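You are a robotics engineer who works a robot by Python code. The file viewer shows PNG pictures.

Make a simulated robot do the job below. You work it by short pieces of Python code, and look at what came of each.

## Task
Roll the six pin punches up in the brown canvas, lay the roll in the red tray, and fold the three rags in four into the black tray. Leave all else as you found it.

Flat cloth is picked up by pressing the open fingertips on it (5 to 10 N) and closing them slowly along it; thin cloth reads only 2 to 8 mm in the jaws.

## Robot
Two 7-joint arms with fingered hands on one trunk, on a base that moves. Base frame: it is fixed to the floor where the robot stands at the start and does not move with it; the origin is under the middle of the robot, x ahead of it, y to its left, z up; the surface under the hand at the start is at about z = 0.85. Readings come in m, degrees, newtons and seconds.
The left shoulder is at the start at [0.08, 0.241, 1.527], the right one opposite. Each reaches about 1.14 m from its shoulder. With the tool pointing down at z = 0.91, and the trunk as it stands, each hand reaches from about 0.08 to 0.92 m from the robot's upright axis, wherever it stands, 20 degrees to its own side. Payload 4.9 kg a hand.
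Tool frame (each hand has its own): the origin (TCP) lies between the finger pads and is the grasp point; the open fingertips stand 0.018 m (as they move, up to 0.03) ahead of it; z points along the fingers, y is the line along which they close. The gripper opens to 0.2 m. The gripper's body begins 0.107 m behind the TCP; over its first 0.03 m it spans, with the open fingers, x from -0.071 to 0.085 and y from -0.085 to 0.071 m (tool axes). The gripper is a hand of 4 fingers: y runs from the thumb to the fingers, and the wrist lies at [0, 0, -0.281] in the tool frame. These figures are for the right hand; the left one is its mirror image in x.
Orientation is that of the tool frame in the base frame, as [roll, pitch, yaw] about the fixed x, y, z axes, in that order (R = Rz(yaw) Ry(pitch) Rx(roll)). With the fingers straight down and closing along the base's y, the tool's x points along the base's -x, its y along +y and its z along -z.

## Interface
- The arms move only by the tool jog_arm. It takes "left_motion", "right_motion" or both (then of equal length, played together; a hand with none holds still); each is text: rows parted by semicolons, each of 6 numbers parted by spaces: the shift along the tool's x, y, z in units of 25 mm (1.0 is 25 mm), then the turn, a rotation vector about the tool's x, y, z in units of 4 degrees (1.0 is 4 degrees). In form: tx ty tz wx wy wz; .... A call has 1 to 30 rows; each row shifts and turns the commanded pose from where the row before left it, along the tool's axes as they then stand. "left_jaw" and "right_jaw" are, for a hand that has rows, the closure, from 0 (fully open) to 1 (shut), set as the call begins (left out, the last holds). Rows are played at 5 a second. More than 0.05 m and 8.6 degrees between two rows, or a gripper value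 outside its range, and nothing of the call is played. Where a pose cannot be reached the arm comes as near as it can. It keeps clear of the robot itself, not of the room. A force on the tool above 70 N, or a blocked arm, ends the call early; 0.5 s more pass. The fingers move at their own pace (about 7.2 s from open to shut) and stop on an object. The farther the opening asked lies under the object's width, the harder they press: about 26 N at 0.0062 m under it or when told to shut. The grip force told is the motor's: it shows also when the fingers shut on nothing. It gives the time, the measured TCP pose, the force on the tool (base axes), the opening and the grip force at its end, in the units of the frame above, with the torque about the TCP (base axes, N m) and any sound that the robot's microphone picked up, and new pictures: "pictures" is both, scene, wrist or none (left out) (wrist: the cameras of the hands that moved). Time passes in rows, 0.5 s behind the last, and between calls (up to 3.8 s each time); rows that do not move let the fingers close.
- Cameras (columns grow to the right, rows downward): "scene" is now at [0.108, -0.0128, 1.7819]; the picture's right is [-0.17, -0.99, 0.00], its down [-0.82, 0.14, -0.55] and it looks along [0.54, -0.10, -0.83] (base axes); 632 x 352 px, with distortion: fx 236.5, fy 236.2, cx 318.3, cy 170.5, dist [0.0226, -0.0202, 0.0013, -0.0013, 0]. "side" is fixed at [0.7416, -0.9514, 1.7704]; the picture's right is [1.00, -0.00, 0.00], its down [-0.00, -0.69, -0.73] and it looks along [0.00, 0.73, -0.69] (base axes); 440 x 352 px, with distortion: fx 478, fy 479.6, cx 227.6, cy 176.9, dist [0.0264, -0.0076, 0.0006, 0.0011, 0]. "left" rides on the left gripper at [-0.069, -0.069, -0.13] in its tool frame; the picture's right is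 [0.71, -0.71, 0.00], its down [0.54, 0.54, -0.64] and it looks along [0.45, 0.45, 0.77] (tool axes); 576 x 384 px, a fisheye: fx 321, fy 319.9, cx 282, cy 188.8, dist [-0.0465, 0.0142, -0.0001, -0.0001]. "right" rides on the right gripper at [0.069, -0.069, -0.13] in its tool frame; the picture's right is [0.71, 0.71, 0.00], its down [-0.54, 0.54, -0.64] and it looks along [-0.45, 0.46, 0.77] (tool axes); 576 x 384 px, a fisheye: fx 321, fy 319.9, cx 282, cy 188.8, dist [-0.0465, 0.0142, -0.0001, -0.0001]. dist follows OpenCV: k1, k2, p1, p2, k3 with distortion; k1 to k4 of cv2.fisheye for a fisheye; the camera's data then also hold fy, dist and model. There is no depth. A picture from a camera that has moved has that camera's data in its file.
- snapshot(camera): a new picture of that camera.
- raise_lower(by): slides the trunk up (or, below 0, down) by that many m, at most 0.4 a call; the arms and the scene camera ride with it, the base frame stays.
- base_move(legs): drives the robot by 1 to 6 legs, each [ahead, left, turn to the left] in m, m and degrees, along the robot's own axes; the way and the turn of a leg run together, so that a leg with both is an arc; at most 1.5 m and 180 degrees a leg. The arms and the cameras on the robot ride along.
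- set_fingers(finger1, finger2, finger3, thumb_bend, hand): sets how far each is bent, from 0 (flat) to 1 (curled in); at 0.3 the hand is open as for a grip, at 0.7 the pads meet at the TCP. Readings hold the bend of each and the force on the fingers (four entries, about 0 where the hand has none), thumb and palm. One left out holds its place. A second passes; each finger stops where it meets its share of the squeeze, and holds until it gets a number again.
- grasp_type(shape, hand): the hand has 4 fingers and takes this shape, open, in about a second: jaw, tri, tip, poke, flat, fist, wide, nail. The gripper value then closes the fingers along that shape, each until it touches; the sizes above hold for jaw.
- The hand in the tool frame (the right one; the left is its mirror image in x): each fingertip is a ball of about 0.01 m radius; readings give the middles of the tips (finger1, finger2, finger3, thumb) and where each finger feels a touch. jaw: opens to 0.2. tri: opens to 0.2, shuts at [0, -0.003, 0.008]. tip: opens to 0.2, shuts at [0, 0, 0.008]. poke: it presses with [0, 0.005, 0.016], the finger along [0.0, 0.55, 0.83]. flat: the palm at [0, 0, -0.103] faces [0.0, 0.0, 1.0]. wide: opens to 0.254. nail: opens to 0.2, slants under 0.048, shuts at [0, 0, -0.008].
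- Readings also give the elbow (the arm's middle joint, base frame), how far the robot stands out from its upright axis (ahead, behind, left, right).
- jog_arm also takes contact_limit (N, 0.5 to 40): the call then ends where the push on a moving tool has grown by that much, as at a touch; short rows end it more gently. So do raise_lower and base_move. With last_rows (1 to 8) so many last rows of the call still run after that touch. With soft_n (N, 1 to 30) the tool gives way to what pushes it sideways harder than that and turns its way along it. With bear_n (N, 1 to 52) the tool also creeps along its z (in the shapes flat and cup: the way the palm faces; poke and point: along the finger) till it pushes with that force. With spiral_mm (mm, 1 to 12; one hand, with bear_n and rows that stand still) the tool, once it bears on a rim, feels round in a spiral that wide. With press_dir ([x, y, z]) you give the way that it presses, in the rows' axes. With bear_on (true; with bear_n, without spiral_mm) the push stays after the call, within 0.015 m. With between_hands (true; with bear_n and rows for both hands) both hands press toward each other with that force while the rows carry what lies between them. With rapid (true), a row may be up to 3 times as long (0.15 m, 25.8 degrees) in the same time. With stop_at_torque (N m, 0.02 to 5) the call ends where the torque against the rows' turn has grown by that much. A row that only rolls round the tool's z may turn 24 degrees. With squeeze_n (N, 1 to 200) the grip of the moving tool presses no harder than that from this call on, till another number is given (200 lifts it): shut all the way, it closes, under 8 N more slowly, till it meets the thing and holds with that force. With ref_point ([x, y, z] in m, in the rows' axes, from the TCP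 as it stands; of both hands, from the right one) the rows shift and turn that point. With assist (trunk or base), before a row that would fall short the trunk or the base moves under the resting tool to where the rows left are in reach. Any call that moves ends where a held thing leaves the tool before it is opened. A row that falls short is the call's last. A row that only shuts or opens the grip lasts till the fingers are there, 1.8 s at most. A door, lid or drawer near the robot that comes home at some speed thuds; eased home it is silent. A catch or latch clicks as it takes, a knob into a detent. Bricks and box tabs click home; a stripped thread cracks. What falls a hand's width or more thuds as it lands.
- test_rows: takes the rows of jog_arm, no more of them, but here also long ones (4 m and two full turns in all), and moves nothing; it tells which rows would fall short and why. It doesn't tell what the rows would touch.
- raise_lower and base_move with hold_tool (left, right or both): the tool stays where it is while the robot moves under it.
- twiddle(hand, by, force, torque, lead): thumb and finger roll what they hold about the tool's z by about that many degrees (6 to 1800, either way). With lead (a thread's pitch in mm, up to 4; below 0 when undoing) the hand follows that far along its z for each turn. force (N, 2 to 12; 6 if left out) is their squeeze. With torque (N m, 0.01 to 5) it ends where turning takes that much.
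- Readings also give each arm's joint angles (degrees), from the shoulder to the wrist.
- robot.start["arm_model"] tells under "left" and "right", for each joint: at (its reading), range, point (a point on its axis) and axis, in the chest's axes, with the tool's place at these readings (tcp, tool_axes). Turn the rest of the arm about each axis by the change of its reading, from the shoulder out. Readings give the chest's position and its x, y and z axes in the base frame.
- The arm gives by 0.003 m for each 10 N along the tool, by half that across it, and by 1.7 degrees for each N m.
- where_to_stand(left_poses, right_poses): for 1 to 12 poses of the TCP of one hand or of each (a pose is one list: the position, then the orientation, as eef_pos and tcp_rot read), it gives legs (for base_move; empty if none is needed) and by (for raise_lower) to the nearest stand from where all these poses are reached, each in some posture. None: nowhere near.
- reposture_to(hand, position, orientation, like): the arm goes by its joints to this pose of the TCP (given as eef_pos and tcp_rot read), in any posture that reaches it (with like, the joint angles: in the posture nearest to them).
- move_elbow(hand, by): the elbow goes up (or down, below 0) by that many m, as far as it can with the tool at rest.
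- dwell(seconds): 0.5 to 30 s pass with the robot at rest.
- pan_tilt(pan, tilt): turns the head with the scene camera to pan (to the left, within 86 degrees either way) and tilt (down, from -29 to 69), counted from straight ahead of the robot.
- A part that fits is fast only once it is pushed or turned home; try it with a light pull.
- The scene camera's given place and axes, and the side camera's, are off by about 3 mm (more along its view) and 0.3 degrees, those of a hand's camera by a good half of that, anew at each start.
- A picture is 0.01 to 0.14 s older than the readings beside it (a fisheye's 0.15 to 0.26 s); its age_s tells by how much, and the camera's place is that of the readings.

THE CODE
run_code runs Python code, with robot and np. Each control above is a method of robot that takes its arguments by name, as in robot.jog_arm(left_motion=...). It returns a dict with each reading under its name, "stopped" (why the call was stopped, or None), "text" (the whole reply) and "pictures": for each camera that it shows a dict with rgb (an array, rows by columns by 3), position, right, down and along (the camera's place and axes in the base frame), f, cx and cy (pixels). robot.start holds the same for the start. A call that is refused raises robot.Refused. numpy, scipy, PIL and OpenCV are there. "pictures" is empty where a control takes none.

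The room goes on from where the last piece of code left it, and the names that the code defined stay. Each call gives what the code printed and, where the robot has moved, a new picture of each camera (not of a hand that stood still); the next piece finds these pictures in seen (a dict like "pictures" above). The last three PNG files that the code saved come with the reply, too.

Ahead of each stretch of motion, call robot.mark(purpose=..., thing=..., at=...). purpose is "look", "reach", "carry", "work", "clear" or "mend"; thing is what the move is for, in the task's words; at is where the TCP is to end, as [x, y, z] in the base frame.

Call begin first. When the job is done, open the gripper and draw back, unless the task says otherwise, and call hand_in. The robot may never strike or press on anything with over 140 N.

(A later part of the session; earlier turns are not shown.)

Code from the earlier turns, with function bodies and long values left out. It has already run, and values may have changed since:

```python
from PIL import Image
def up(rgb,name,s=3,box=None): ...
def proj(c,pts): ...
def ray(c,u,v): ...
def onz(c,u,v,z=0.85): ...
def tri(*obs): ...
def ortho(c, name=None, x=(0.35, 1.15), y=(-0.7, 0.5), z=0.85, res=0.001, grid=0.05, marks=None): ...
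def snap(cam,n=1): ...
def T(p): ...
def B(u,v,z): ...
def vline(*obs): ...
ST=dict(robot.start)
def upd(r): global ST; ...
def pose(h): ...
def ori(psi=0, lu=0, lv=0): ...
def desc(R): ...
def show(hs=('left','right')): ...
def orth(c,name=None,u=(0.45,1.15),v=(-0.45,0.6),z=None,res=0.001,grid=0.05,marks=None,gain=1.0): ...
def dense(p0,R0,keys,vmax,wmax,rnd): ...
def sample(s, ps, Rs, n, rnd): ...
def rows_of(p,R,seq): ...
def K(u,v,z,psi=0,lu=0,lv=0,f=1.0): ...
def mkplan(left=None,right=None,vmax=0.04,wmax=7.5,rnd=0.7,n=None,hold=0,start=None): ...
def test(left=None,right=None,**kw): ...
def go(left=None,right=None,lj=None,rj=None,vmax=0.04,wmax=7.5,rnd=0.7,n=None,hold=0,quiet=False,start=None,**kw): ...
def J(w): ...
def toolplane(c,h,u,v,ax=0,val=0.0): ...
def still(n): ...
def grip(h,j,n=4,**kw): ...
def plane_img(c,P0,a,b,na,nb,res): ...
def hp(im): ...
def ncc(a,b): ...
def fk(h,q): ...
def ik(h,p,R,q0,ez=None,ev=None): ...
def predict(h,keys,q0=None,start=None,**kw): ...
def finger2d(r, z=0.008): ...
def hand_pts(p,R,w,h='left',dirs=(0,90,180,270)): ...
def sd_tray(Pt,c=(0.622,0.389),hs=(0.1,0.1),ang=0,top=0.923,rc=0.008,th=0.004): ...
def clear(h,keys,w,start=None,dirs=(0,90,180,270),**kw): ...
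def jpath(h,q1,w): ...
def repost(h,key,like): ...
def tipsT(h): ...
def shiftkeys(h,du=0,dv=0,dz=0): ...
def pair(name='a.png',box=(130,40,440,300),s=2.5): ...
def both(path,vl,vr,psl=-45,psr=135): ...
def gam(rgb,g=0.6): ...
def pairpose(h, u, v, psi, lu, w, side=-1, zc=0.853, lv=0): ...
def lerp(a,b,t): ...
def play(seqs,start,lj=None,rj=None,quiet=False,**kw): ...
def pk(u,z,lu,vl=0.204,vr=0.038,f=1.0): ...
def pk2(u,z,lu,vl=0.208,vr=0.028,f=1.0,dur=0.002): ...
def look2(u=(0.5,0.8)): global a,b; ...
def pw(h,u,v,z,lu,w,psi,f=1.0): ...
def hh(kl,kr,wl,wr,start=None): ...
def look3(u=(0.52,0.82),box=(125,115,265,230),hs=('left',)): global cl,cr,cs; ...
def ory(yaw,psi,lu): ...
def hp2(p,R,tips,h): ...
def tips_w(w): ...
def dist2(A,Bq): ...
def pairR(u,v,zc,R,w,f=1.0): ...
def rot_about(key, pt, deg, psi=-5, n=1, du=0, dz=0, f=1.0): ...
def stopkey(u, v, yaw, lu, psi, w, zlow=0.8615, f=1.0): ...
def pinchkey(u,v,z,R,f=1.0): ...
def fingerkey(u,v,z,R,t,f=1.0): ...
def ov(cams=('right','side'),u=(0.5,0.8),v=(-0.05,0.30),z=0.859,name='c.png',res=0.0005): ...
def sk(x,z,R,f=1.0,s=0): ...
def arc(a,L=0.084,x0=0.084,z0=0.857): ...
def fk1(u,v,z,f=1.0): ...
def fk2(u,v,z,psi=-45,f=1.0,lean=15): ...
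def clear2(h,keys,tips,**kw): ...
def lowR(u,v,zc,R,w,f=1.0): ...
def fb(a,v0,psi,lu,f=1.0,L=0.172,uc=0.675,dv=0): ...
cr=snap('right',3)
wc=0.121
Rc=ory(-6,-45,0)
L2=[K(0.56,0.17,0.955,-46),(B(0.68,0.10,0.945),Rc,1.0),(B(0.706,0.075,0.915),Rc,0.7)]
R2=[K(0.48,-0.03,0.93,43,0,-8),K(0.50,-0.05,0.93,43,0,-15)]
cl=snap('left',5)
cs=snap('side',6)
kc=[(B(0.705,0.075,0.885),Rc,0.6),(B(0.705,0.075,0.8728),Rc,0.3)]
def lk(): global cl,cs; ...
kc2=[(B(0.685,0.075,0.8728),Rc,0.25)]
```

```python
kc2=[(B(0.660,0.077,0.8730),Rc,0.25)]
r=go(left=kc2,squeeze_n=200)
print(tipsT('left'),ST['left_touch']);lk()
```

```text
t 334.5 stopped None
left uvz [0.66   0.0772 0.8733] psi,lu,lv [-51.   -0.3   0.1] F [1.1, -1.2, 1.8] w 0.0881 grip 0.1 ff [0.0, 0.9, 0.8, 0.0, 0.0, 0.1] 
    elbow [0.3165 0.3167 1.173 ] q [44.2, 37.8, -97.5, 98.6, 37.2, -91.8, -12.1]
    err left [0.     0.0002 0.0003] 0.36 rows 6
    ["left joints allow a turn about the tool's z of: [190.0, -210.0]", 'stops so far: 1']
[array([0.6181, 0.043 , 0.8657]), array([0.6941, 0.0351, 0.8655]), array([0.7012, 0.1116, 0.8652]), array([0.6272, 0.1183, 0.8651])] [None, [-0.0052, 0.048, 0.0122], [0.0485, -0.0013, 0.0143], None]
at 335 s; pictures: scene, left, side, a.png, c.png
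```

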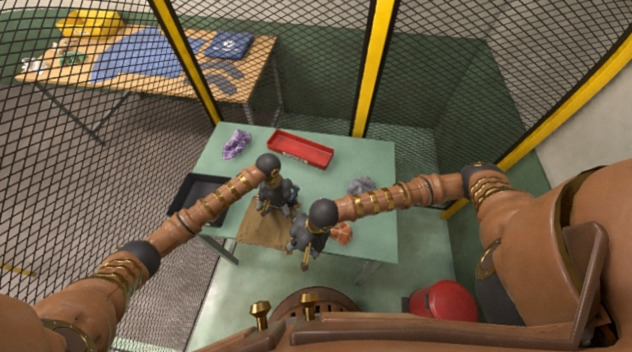

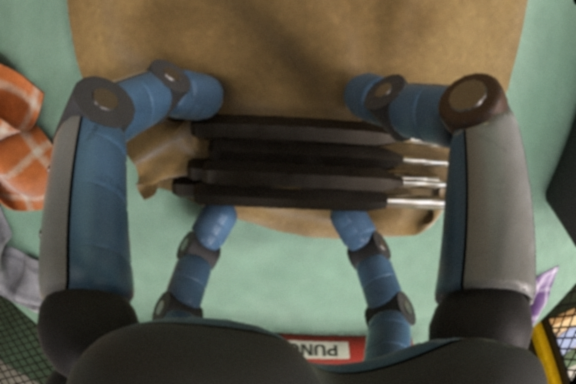

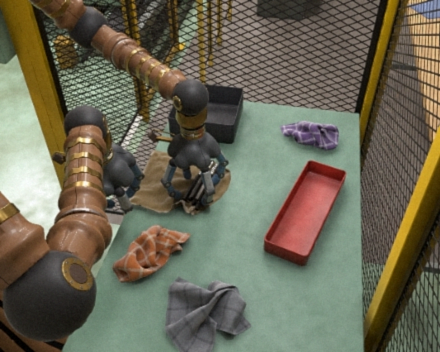

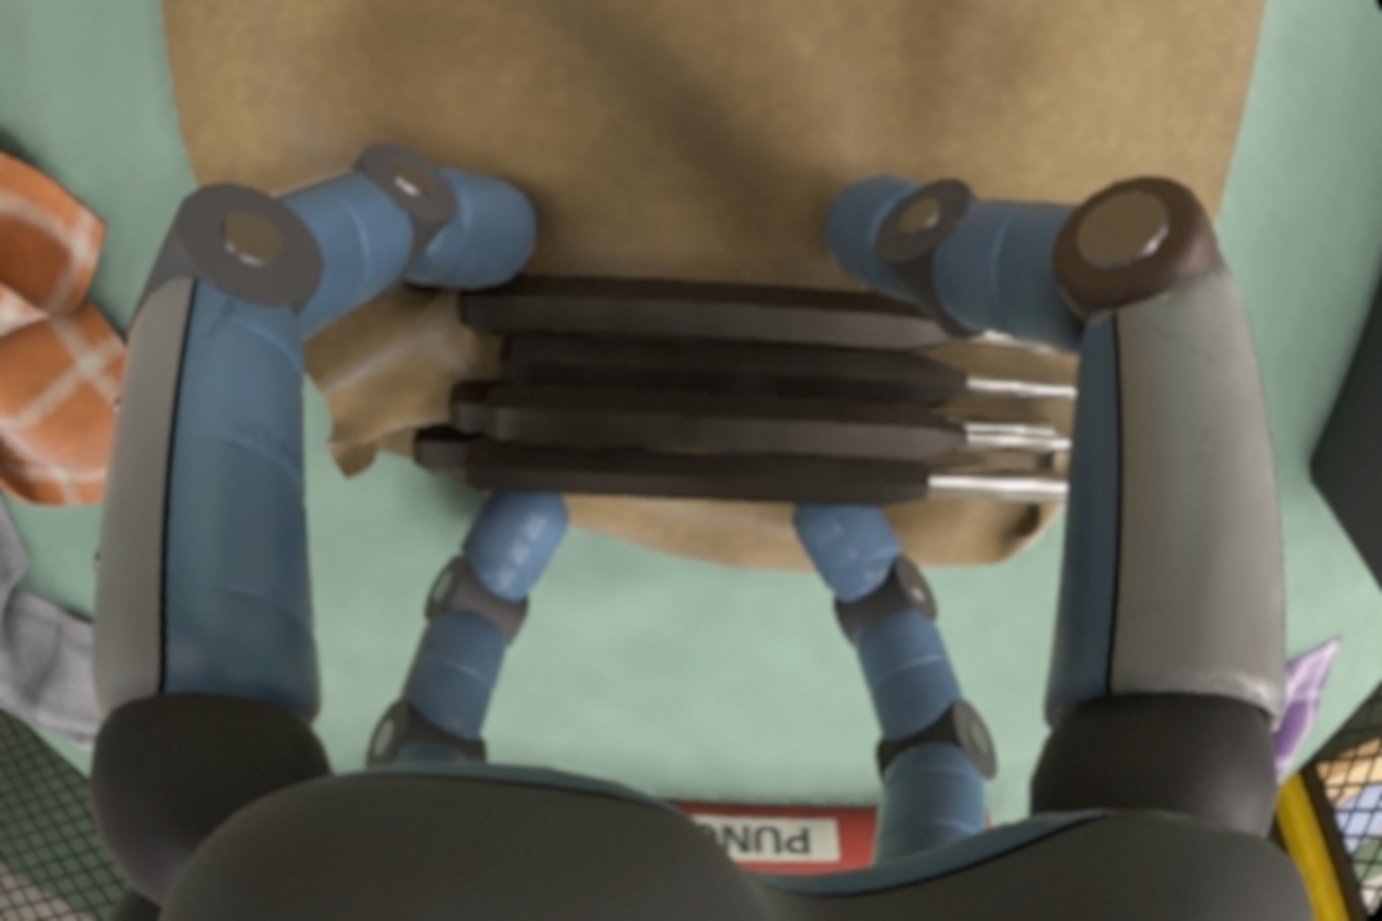

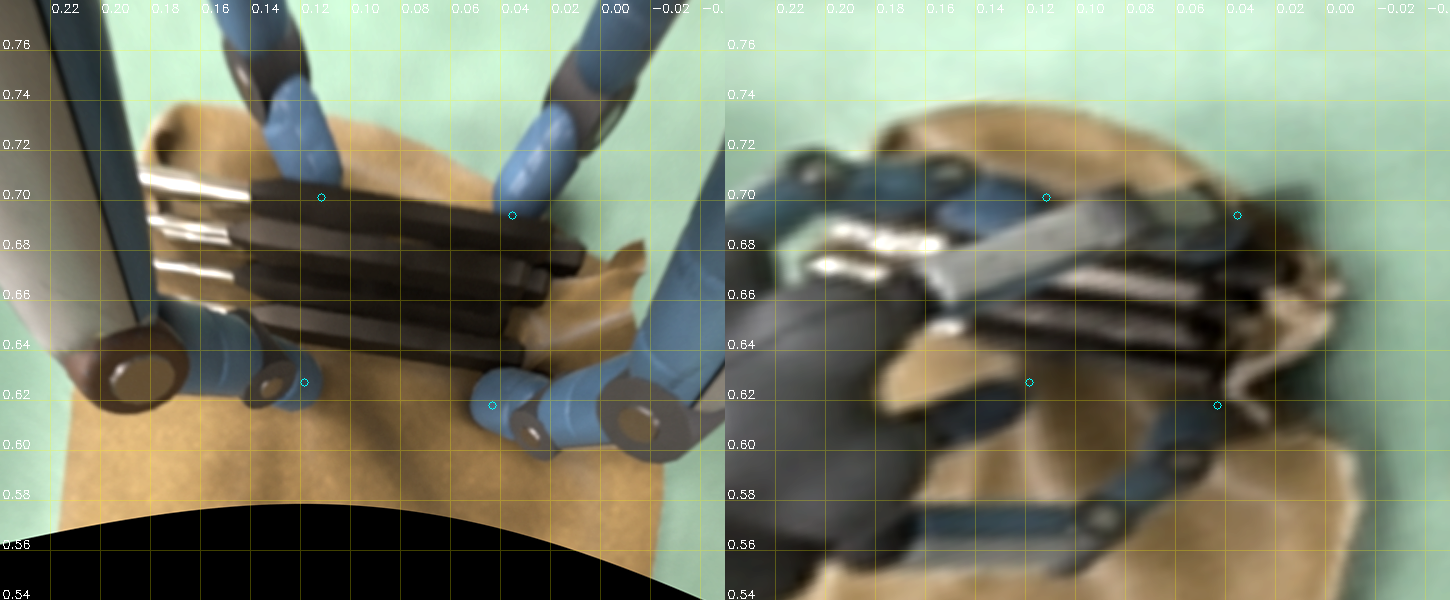

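```python
cs=snap('side',10);up(gam(cs['rgb'],0.7),'b.png',14,(150,160,240,230))
pL,RL=pose('left')
for dv in (0,0.012):
  for lv in (-42,-47,-50):
    Rr=ori(45,0,lv)
    ks=[pairR(0.662,-0.012,0.885,Rr,0.003),pairR(0.664,-0.002,0.8605,Rr,0.003,0.3),pairR(0.69,-0.012,0.8605,Rr,0.003,0.3),pairR(0.728,-0.028,0.8605,Rr,0.003,0.3)]
    st={'left':(pL+B(0,dv,0),RL),'right':ks[0][:2]}
    print(dv,lv);hh(None,ks[1:],0.088,0.003,st);clear('right',ks[1:],0.003,start=st)
predict('right',[K(0.58,-0.06,0.93,44,0,-35)]+ks)
```

```text
0 -42
hand-hand mm [ 3. -2. -7. -7. -5. -1.  5.  8. 11. 13.]
right clearance mm black,red,table,lfence,bfence [270.8  79.1  -1.  546.8 342.1] at rows [2 9 9 2 9]
0 -47
hand-hand mm [ 6.  2. -2. -2. -2.  0.  5.  9. 13. 15.]
right clearance mm black,red,table,lfence,bfence [271.8  79.1  -1.  547.8 342.1] at rows [2 9 9 2 9]
0 -50
hand-hand mm [ 8.  5.  1. -0.  0.  1.  6.  9. 14. 16.]
right clearance mm black,red,table,lfence,bfence [272.5  79.2  -1.  548.5 342.1] at rows [2 9 5 2 9]
0.012 -42
hand-hand mm [13.  8.  4.  4.  7. 11. 16. 20. 23. 25.]
right clearance mm black,red,table,lfence,bfence [270.8  79.1  -1.  546.8 342.1] at rows [2 9 9 2 9]
0.012 -47
hand-hand mm [16. 13.  9.  9. 10. 12. 16. 20. 25. 27.]
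right clearance mm black,red,table,lfence,bfence [271.8  79.1  -1.  547.8 342.1] at rows [2 9 9 2 9]
0.012 -50
hand-hand mm [18. 15. 12. 11. 11. 13. 17. 21. 25. 27.]
right clearance mm black,red,table,lfence,bfence [272.5  79.2  -1.  548.5 342.1] at rows [2 9 5 2 9]
right pred elbow v range -0.6059 -0.5199 end [ 0.6865 -0.5199  1.3594] q [  44.   72. -140.   93.   50.    5.   54.] maxerr 0.0
at 335 s; pictures: b.png
```

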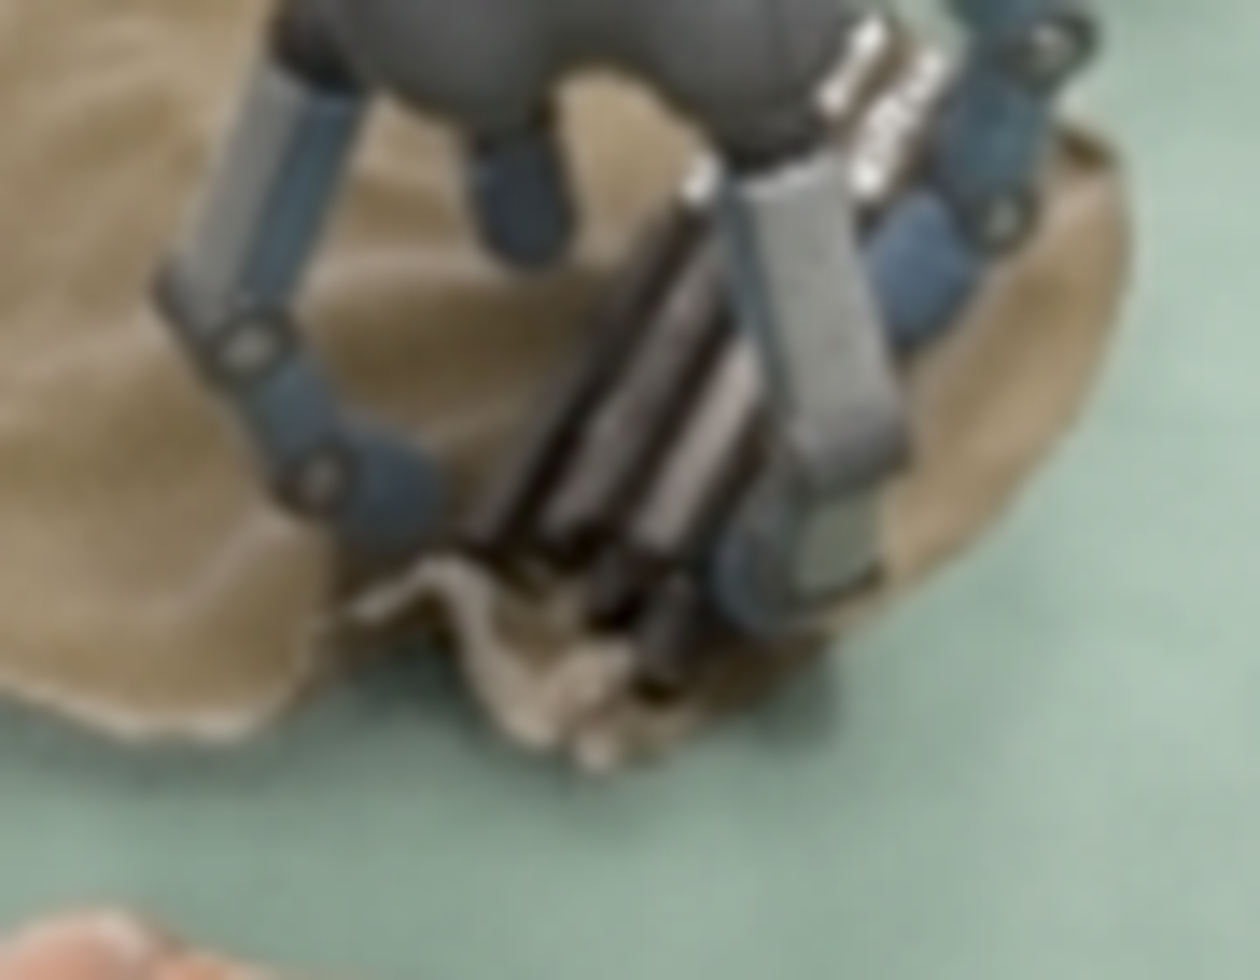

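```python
Rr=ori(45,0,-48)
kR=[K(0.57,-0.055,0.935,44,0,-33),pairR(0.655,-0.020,0.905,Rr,0.003),pairR(0.664,-0.004,0.884,Rr,0.003,0.5)]
kL=[(B(0.662,0.087,0.8733),Rc,0.3)]
hh(kL,kR,0.088,0.003)
robot.mark(purpose='reach',thing='brown canvas',at=list(map(float,kR[-1][0])))
r=go(left=kL,right=kR,rj=J(0.003))
def lk2(u=(0.54,0.78),z=0.855,v=(-0.07,0.24)):
    global cl,cr,cs
    cl=snap('left',4);cr=snap('right',4);cs=snap('side',5)
    up(np.hstack([gam(cl['rgb'],0.8),gam(cr['rgb'],0.8)]),'a.png',1.6)
    Image.fromarray(np.hstack([orth(c,None,u=u,v=v,z=z,res=0.0005,gain=1.4,grid=0.02,marks=tipsT('left')+tipsT('right')) for c in (cl,cr,cs)])).save('c.png')
lk2();print(tipsT('right'))
```

```text
hand-hand mm [62. 56. 53. 41. 33. 28. 15. 10.]
t 337.4 stopped None
left uvz [0.6616 0.0872 0.8726] psi,lu,lv [-51.    0.2  -0.2] F [0.2, -1.4, 0.0] w 0.0878 grip 0.1 ff [0.2, 0.8, 0.6, 0.1, 0.1, 0.1] 
    elbow [0.3167 0.3208 1.175 ] q [44.6, 38.2, -97.3, 98.0, 37.7, -91.9, -13.0]
right uvz [ 0.6637 -0.0049  0.8954] psi,lu,lv [ 45.    0.1 -47.8] F [2.0, 1.2, -1.7] w 0.0 grip 3.5 ff [0.1, 0.1, 0.1, 0.0, 0.1, 0.0] 
    elbow [ 0.6316 -0.5672  1.302 ] q [54.7, 63.0, -132.8, 105.4, 46.3, -14.6, 46.5]
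    err left [-0.0004  0.0002 -0.0007] 0.3 rows 8
    err right [-0.0003 -0.0004  0.    ] 0.21 rows 8
    ["left joints allow a turn about the tool's z of: [190.0, -210.0]", "right joints allow a turn about the tool's z of: [180.0, -330.0]", 'stops so far: 1']
[array([0.6572, 0.0082, 0.8954]), array([0.671 , 0.0066, 0.8947]), array([ 0.6728, -0.0037,  0.8826]), array([ 0.6562, -0.0041,  0.8844])]
at 339 s; pictures: scene, right, left, side, a.png, c.png
```

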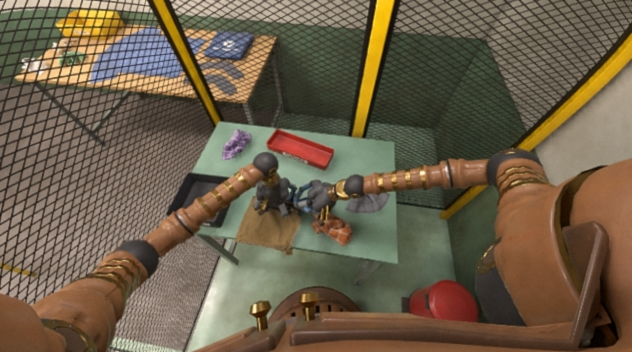

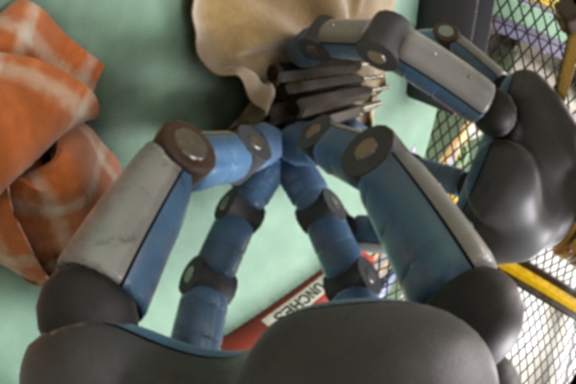

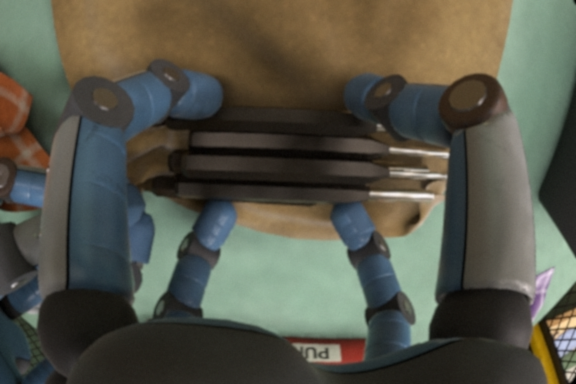

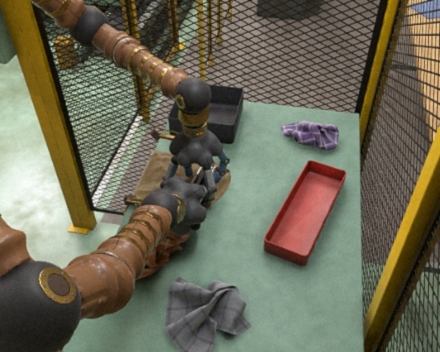

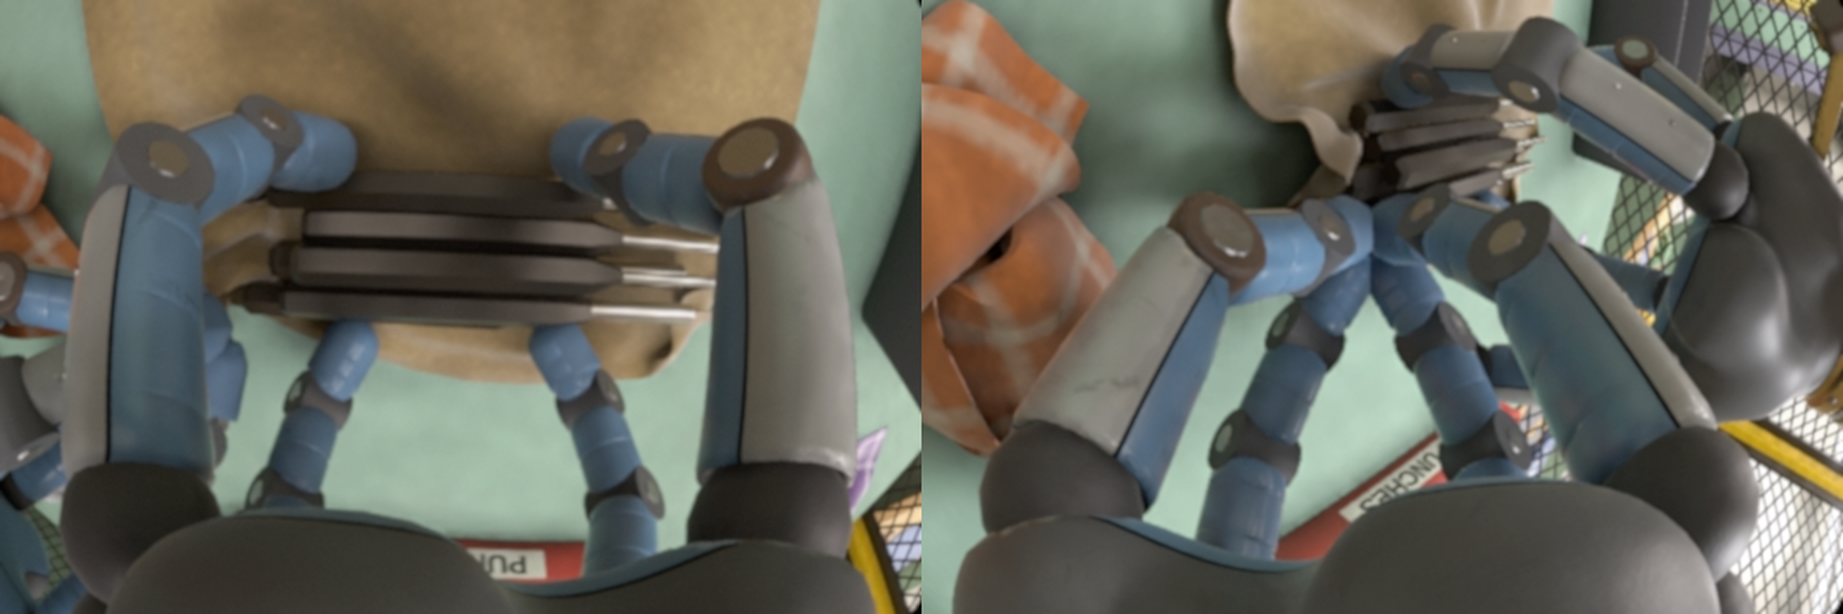

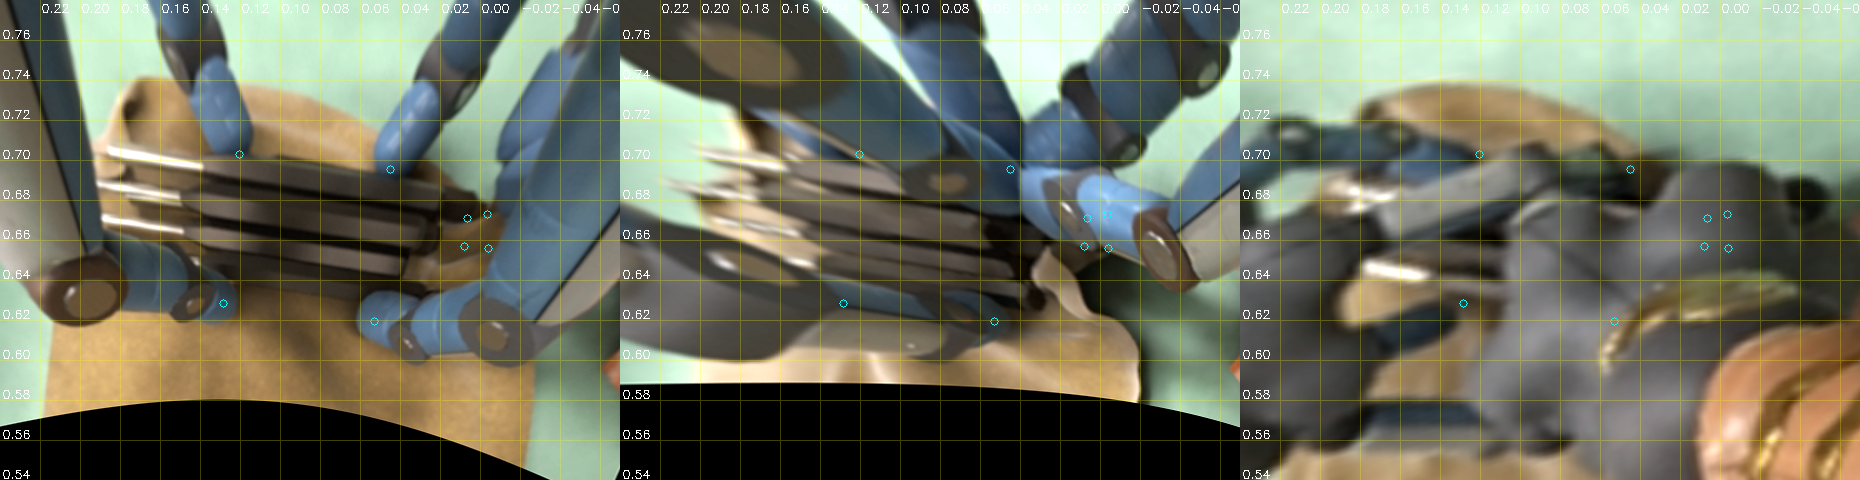

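```python
kR=[pairR(0.657,-0.003,0.870,Rr,0.003,0.5),pairR(0.657,-0.003,0.8602,Rr,0.003,0.25),pairR(0.657,-0.004,0.8600,Rr,0.003,0.02),pairR(0.660,-0.016,0.8600,Rr,0.003,0.25),pairR(0.685,-0.024,0.8600,Rr,0.003,0.3)]
hh(None,kR,0.088,0.003)
robot.mark(purpose='mend',thing='brown canvas',at=list(map(float,kR[-1][0])))
r=go(right=kR)
lk2();print(tipsT('right'),ST['right_touch'],ST['left_touch'])
```

```text
hand-hand mm [11. 12. 12. 13. 17. 21. 22. 22. 22.]
t 341.0 stopped None
right uvz [ 0.6856 -0.0238  0.8716] psi,lu,lv [ 45.1   0.  -48.1] F [-0.8, 1.0, 1.2] w 0.0 grip 26.5 ff [0.0, 0.0, 0.0, 0.0, 0.0, 0.1] 
    elbow [ 0.649  -0.5569  1.319 ] q [51.8, 65.8, -136.1, 100.3, 49.5, -6.9, 45.7]
    err right [0.0006 0.0007 0.0002] 0.17 rows 9
    ["right joints allow a turn about the tool's z of: [190.0, -350.0]", 'stops so far: 1']
[array([ 0.6791, -0.012 ,  0.8713]), array([ 0.6924, -0.0121,  0.8705]), array([ 0.6932, -0.0216,  0.8614]), array([ 0.6799, -0.0216,  0.8625])] [None, None, None, [-0.0059, -0.0254, 0.0184]] [[-0.0479, 0.0056, 0.0116], [-0.0051, 0.047, 0.012], [0.05, -0.0044, 0.0141], None]
at 341 s; pictures: scene, right, side, a.png, c.png
```

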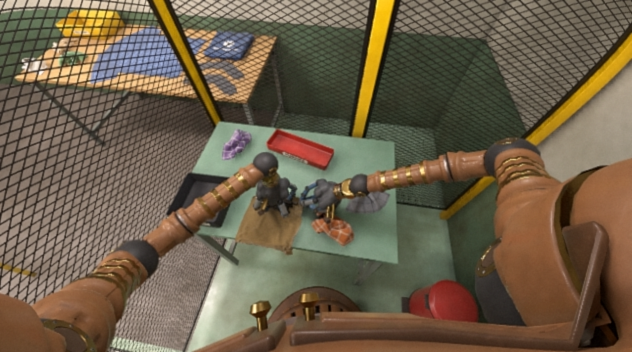

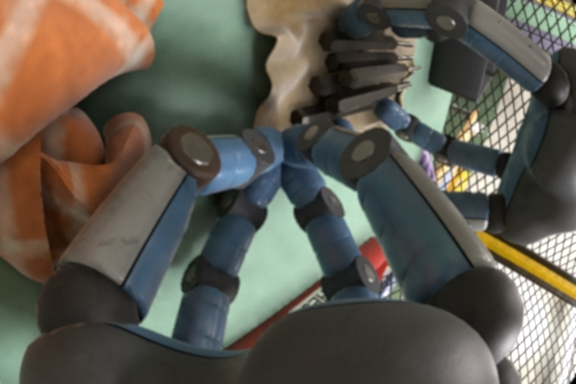

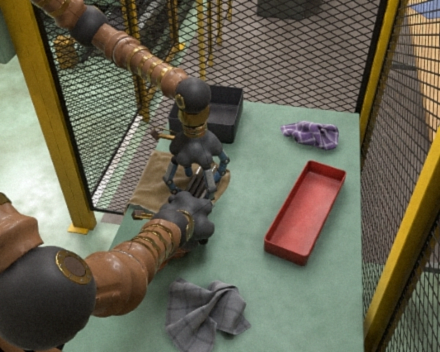

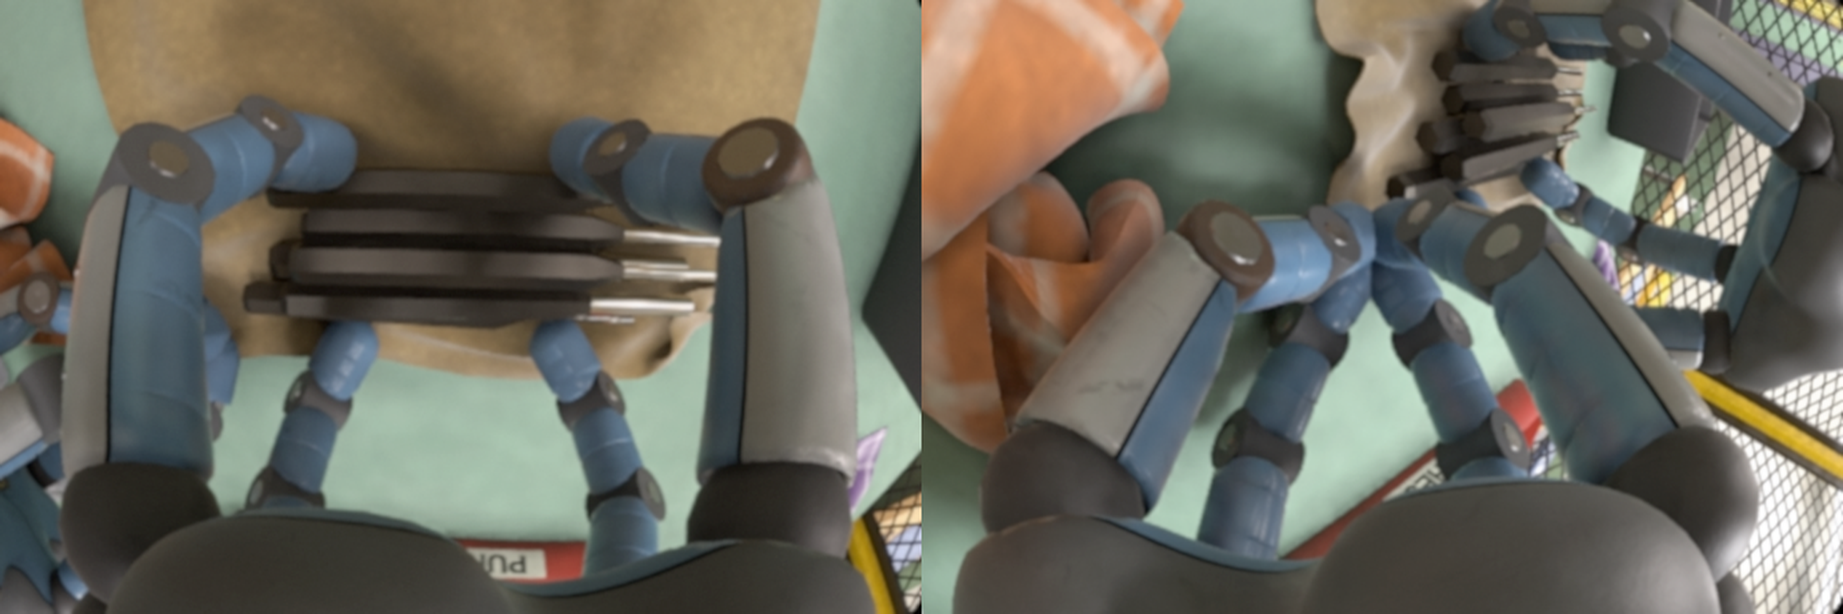

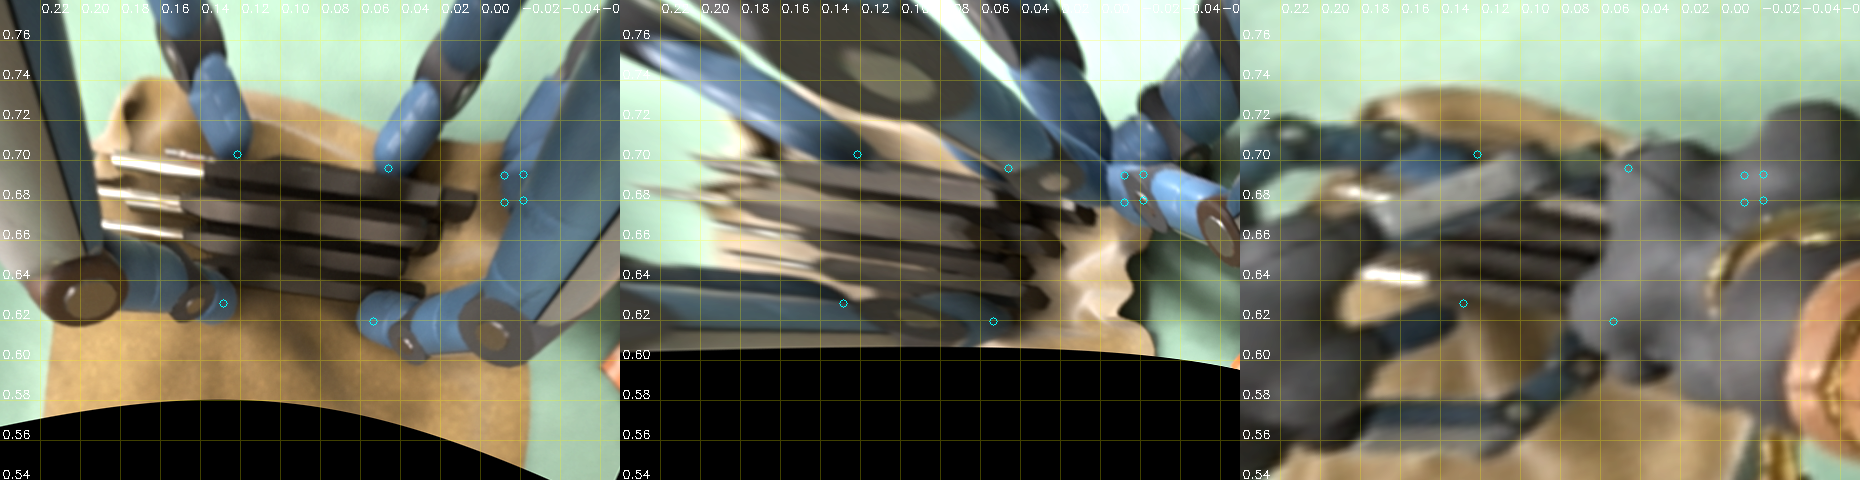

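```python
KRs=kR[-1]
kR=[pairR(0.690,-0.026,0.8590,Rr,0.003,0.2),pairR(0.710,-0.029,0.8590,Rr,0.003,0.25),pairR(0.712,-0.029,0.8590,Rr,0.003,0.02)]
kL=[(B(0.660,0.087,0.8735),Rc,0.03),(B(0.625,0.088,0.8735),Rc,0.2)]
robot.mark(purpose='work',thing='pin punches',at=list(map(float,kL[-1][0])))
r=go(left=kL,right=kR,start={'right':KRs[:2]})
lk2(u=(0.5,0.78));print(tipsT('right'),ST['right_touch'],ST['left_touch'])
```

```text
t 343.2 stopped None
left uvz [0.6252 0.0878 0.8741] psi,lu,lv [-51.    0.1  -0.2] F [1.6, -1.2, 1.4] w 0.0881 grip 0.0 ff [0.0, 1.3, 0.7, 0.0, 0.2, 0.0] 
    elbow [0.2849 0.3282 1.167 ] q [51.3, 37.1, -103.0, 103.6, 35.8, -93.2, -11.9]
right uvz [ 0.7121 -0.0292  0.8712] psi,lu,lv [ 45.   -0.1 -48.1] F [-0.7, 1.2, 4.3] w 0.0 grip 26.2 ff [0.1, 0.0, 0.0, 0.0, 0.1, 0.0] 
    elbow [ 0.6731 -0.5383  1.345 ] q [47.7, 69.7, -137.9, 97.3, 52.8, -1.6, 47.2]
    err left [ 0.0002 -0.0002  0.0006] 0.2 rows 8
    err right [0.0001 0.0003 0.0008] 0.13 rows 8
    ["left joints allow a turn about the tool's z of: [200.0, -220.0]", "right joints allow a turn about the tool's z of: [190.0, -360.0]", 'stops so far: 1']
[array([ 0.7063, -0.018 ,  0.87  ]), array([ 0.719 , -0.0176,  0.8701]), array([ 0.7188, -0.0273,  0.861 ]), array([ 0.7064, -0.0271,  0.8621])] [None, None, None, [-0.0059, -0.0254, 0.0184]] [None, [-0.0036, 0.0478, 0.0128], [0.05, -0.0042, 0.0153], None]
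at 348 s; pictures: scene, right, left, side, a.png, c.png
```

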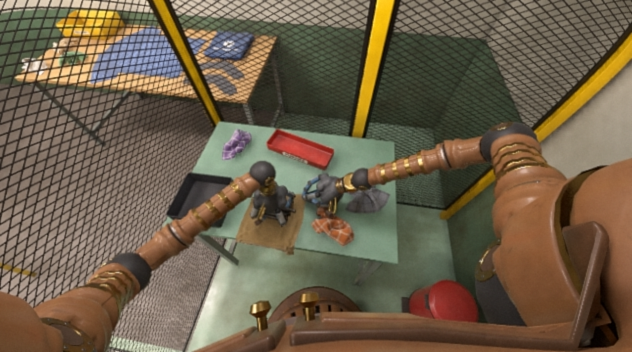

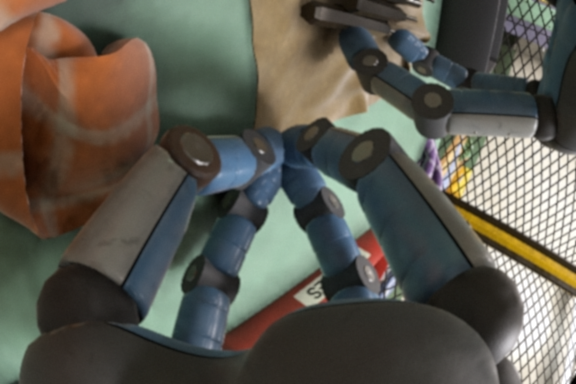

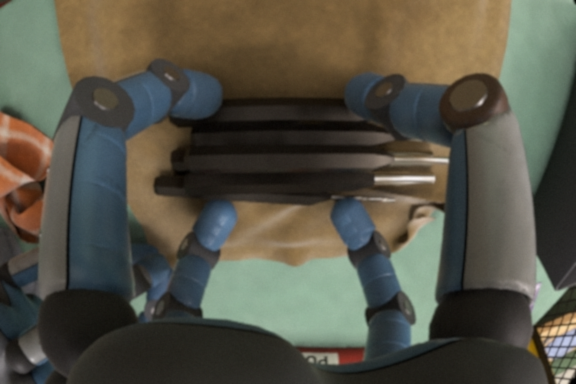

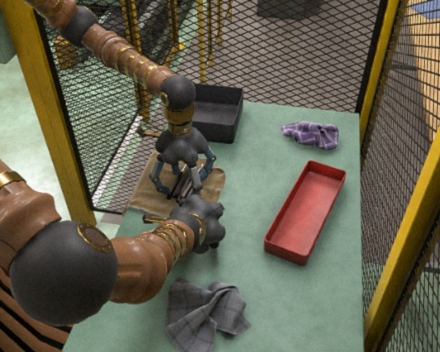

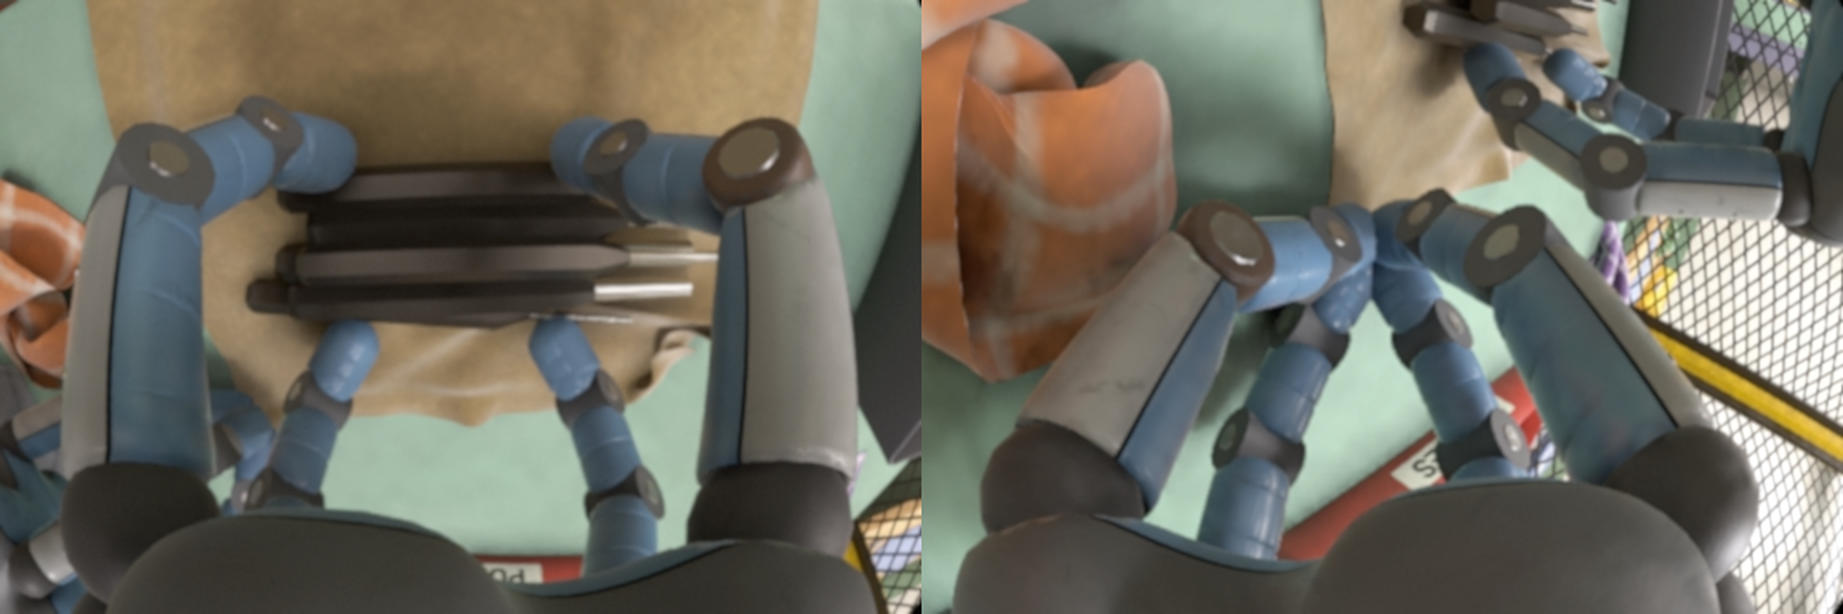

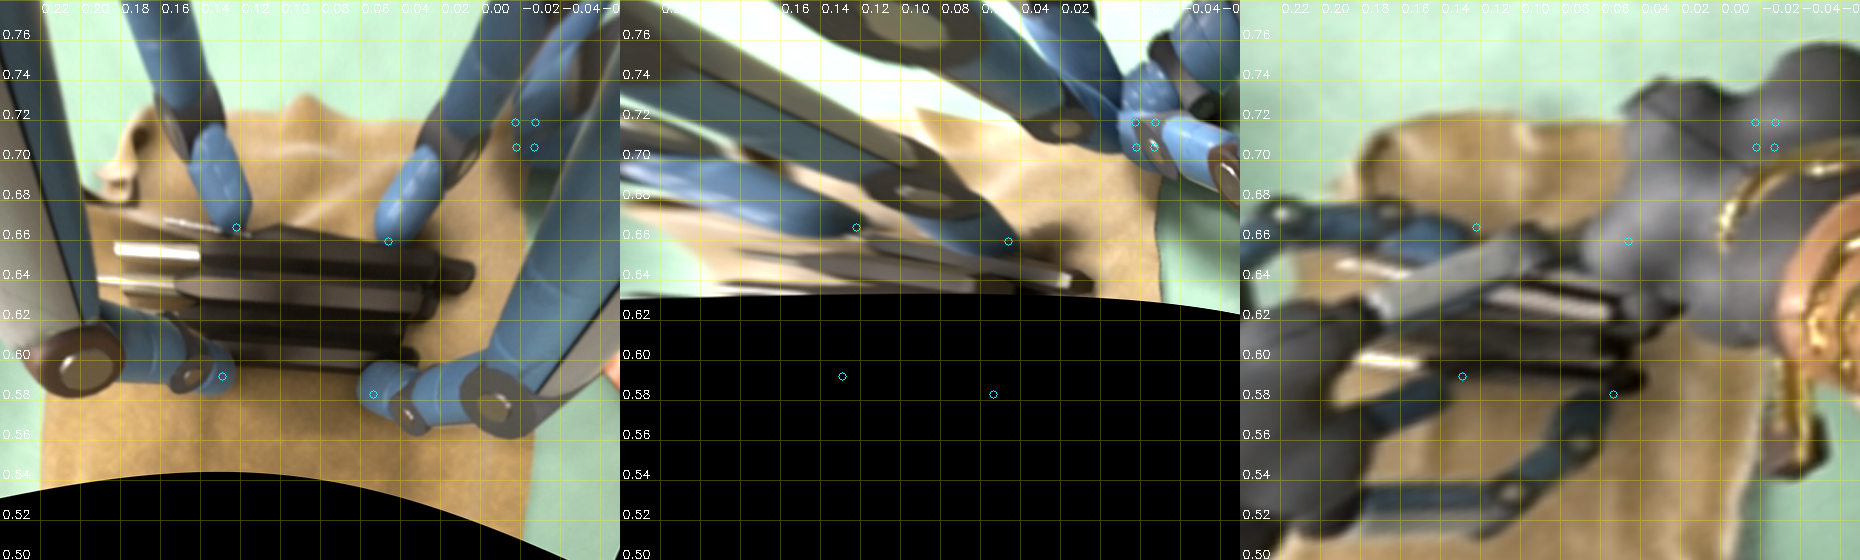

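```python
cl=snap('left',8);up(gam(cl['rgb'],0.7),'a.png',4.5,(130,70,470,290))
cs=snap('side',10);up(gam(cs['rgb'],0.7),'b.png',12,(125,140,235,225))
sc=snap('scene',10);up(gam(sc['rgb'],0.7),'c.png',12,(225,180,325,265))
```

```text
at 348 s; pictures: a.png, b.png, c.png
```

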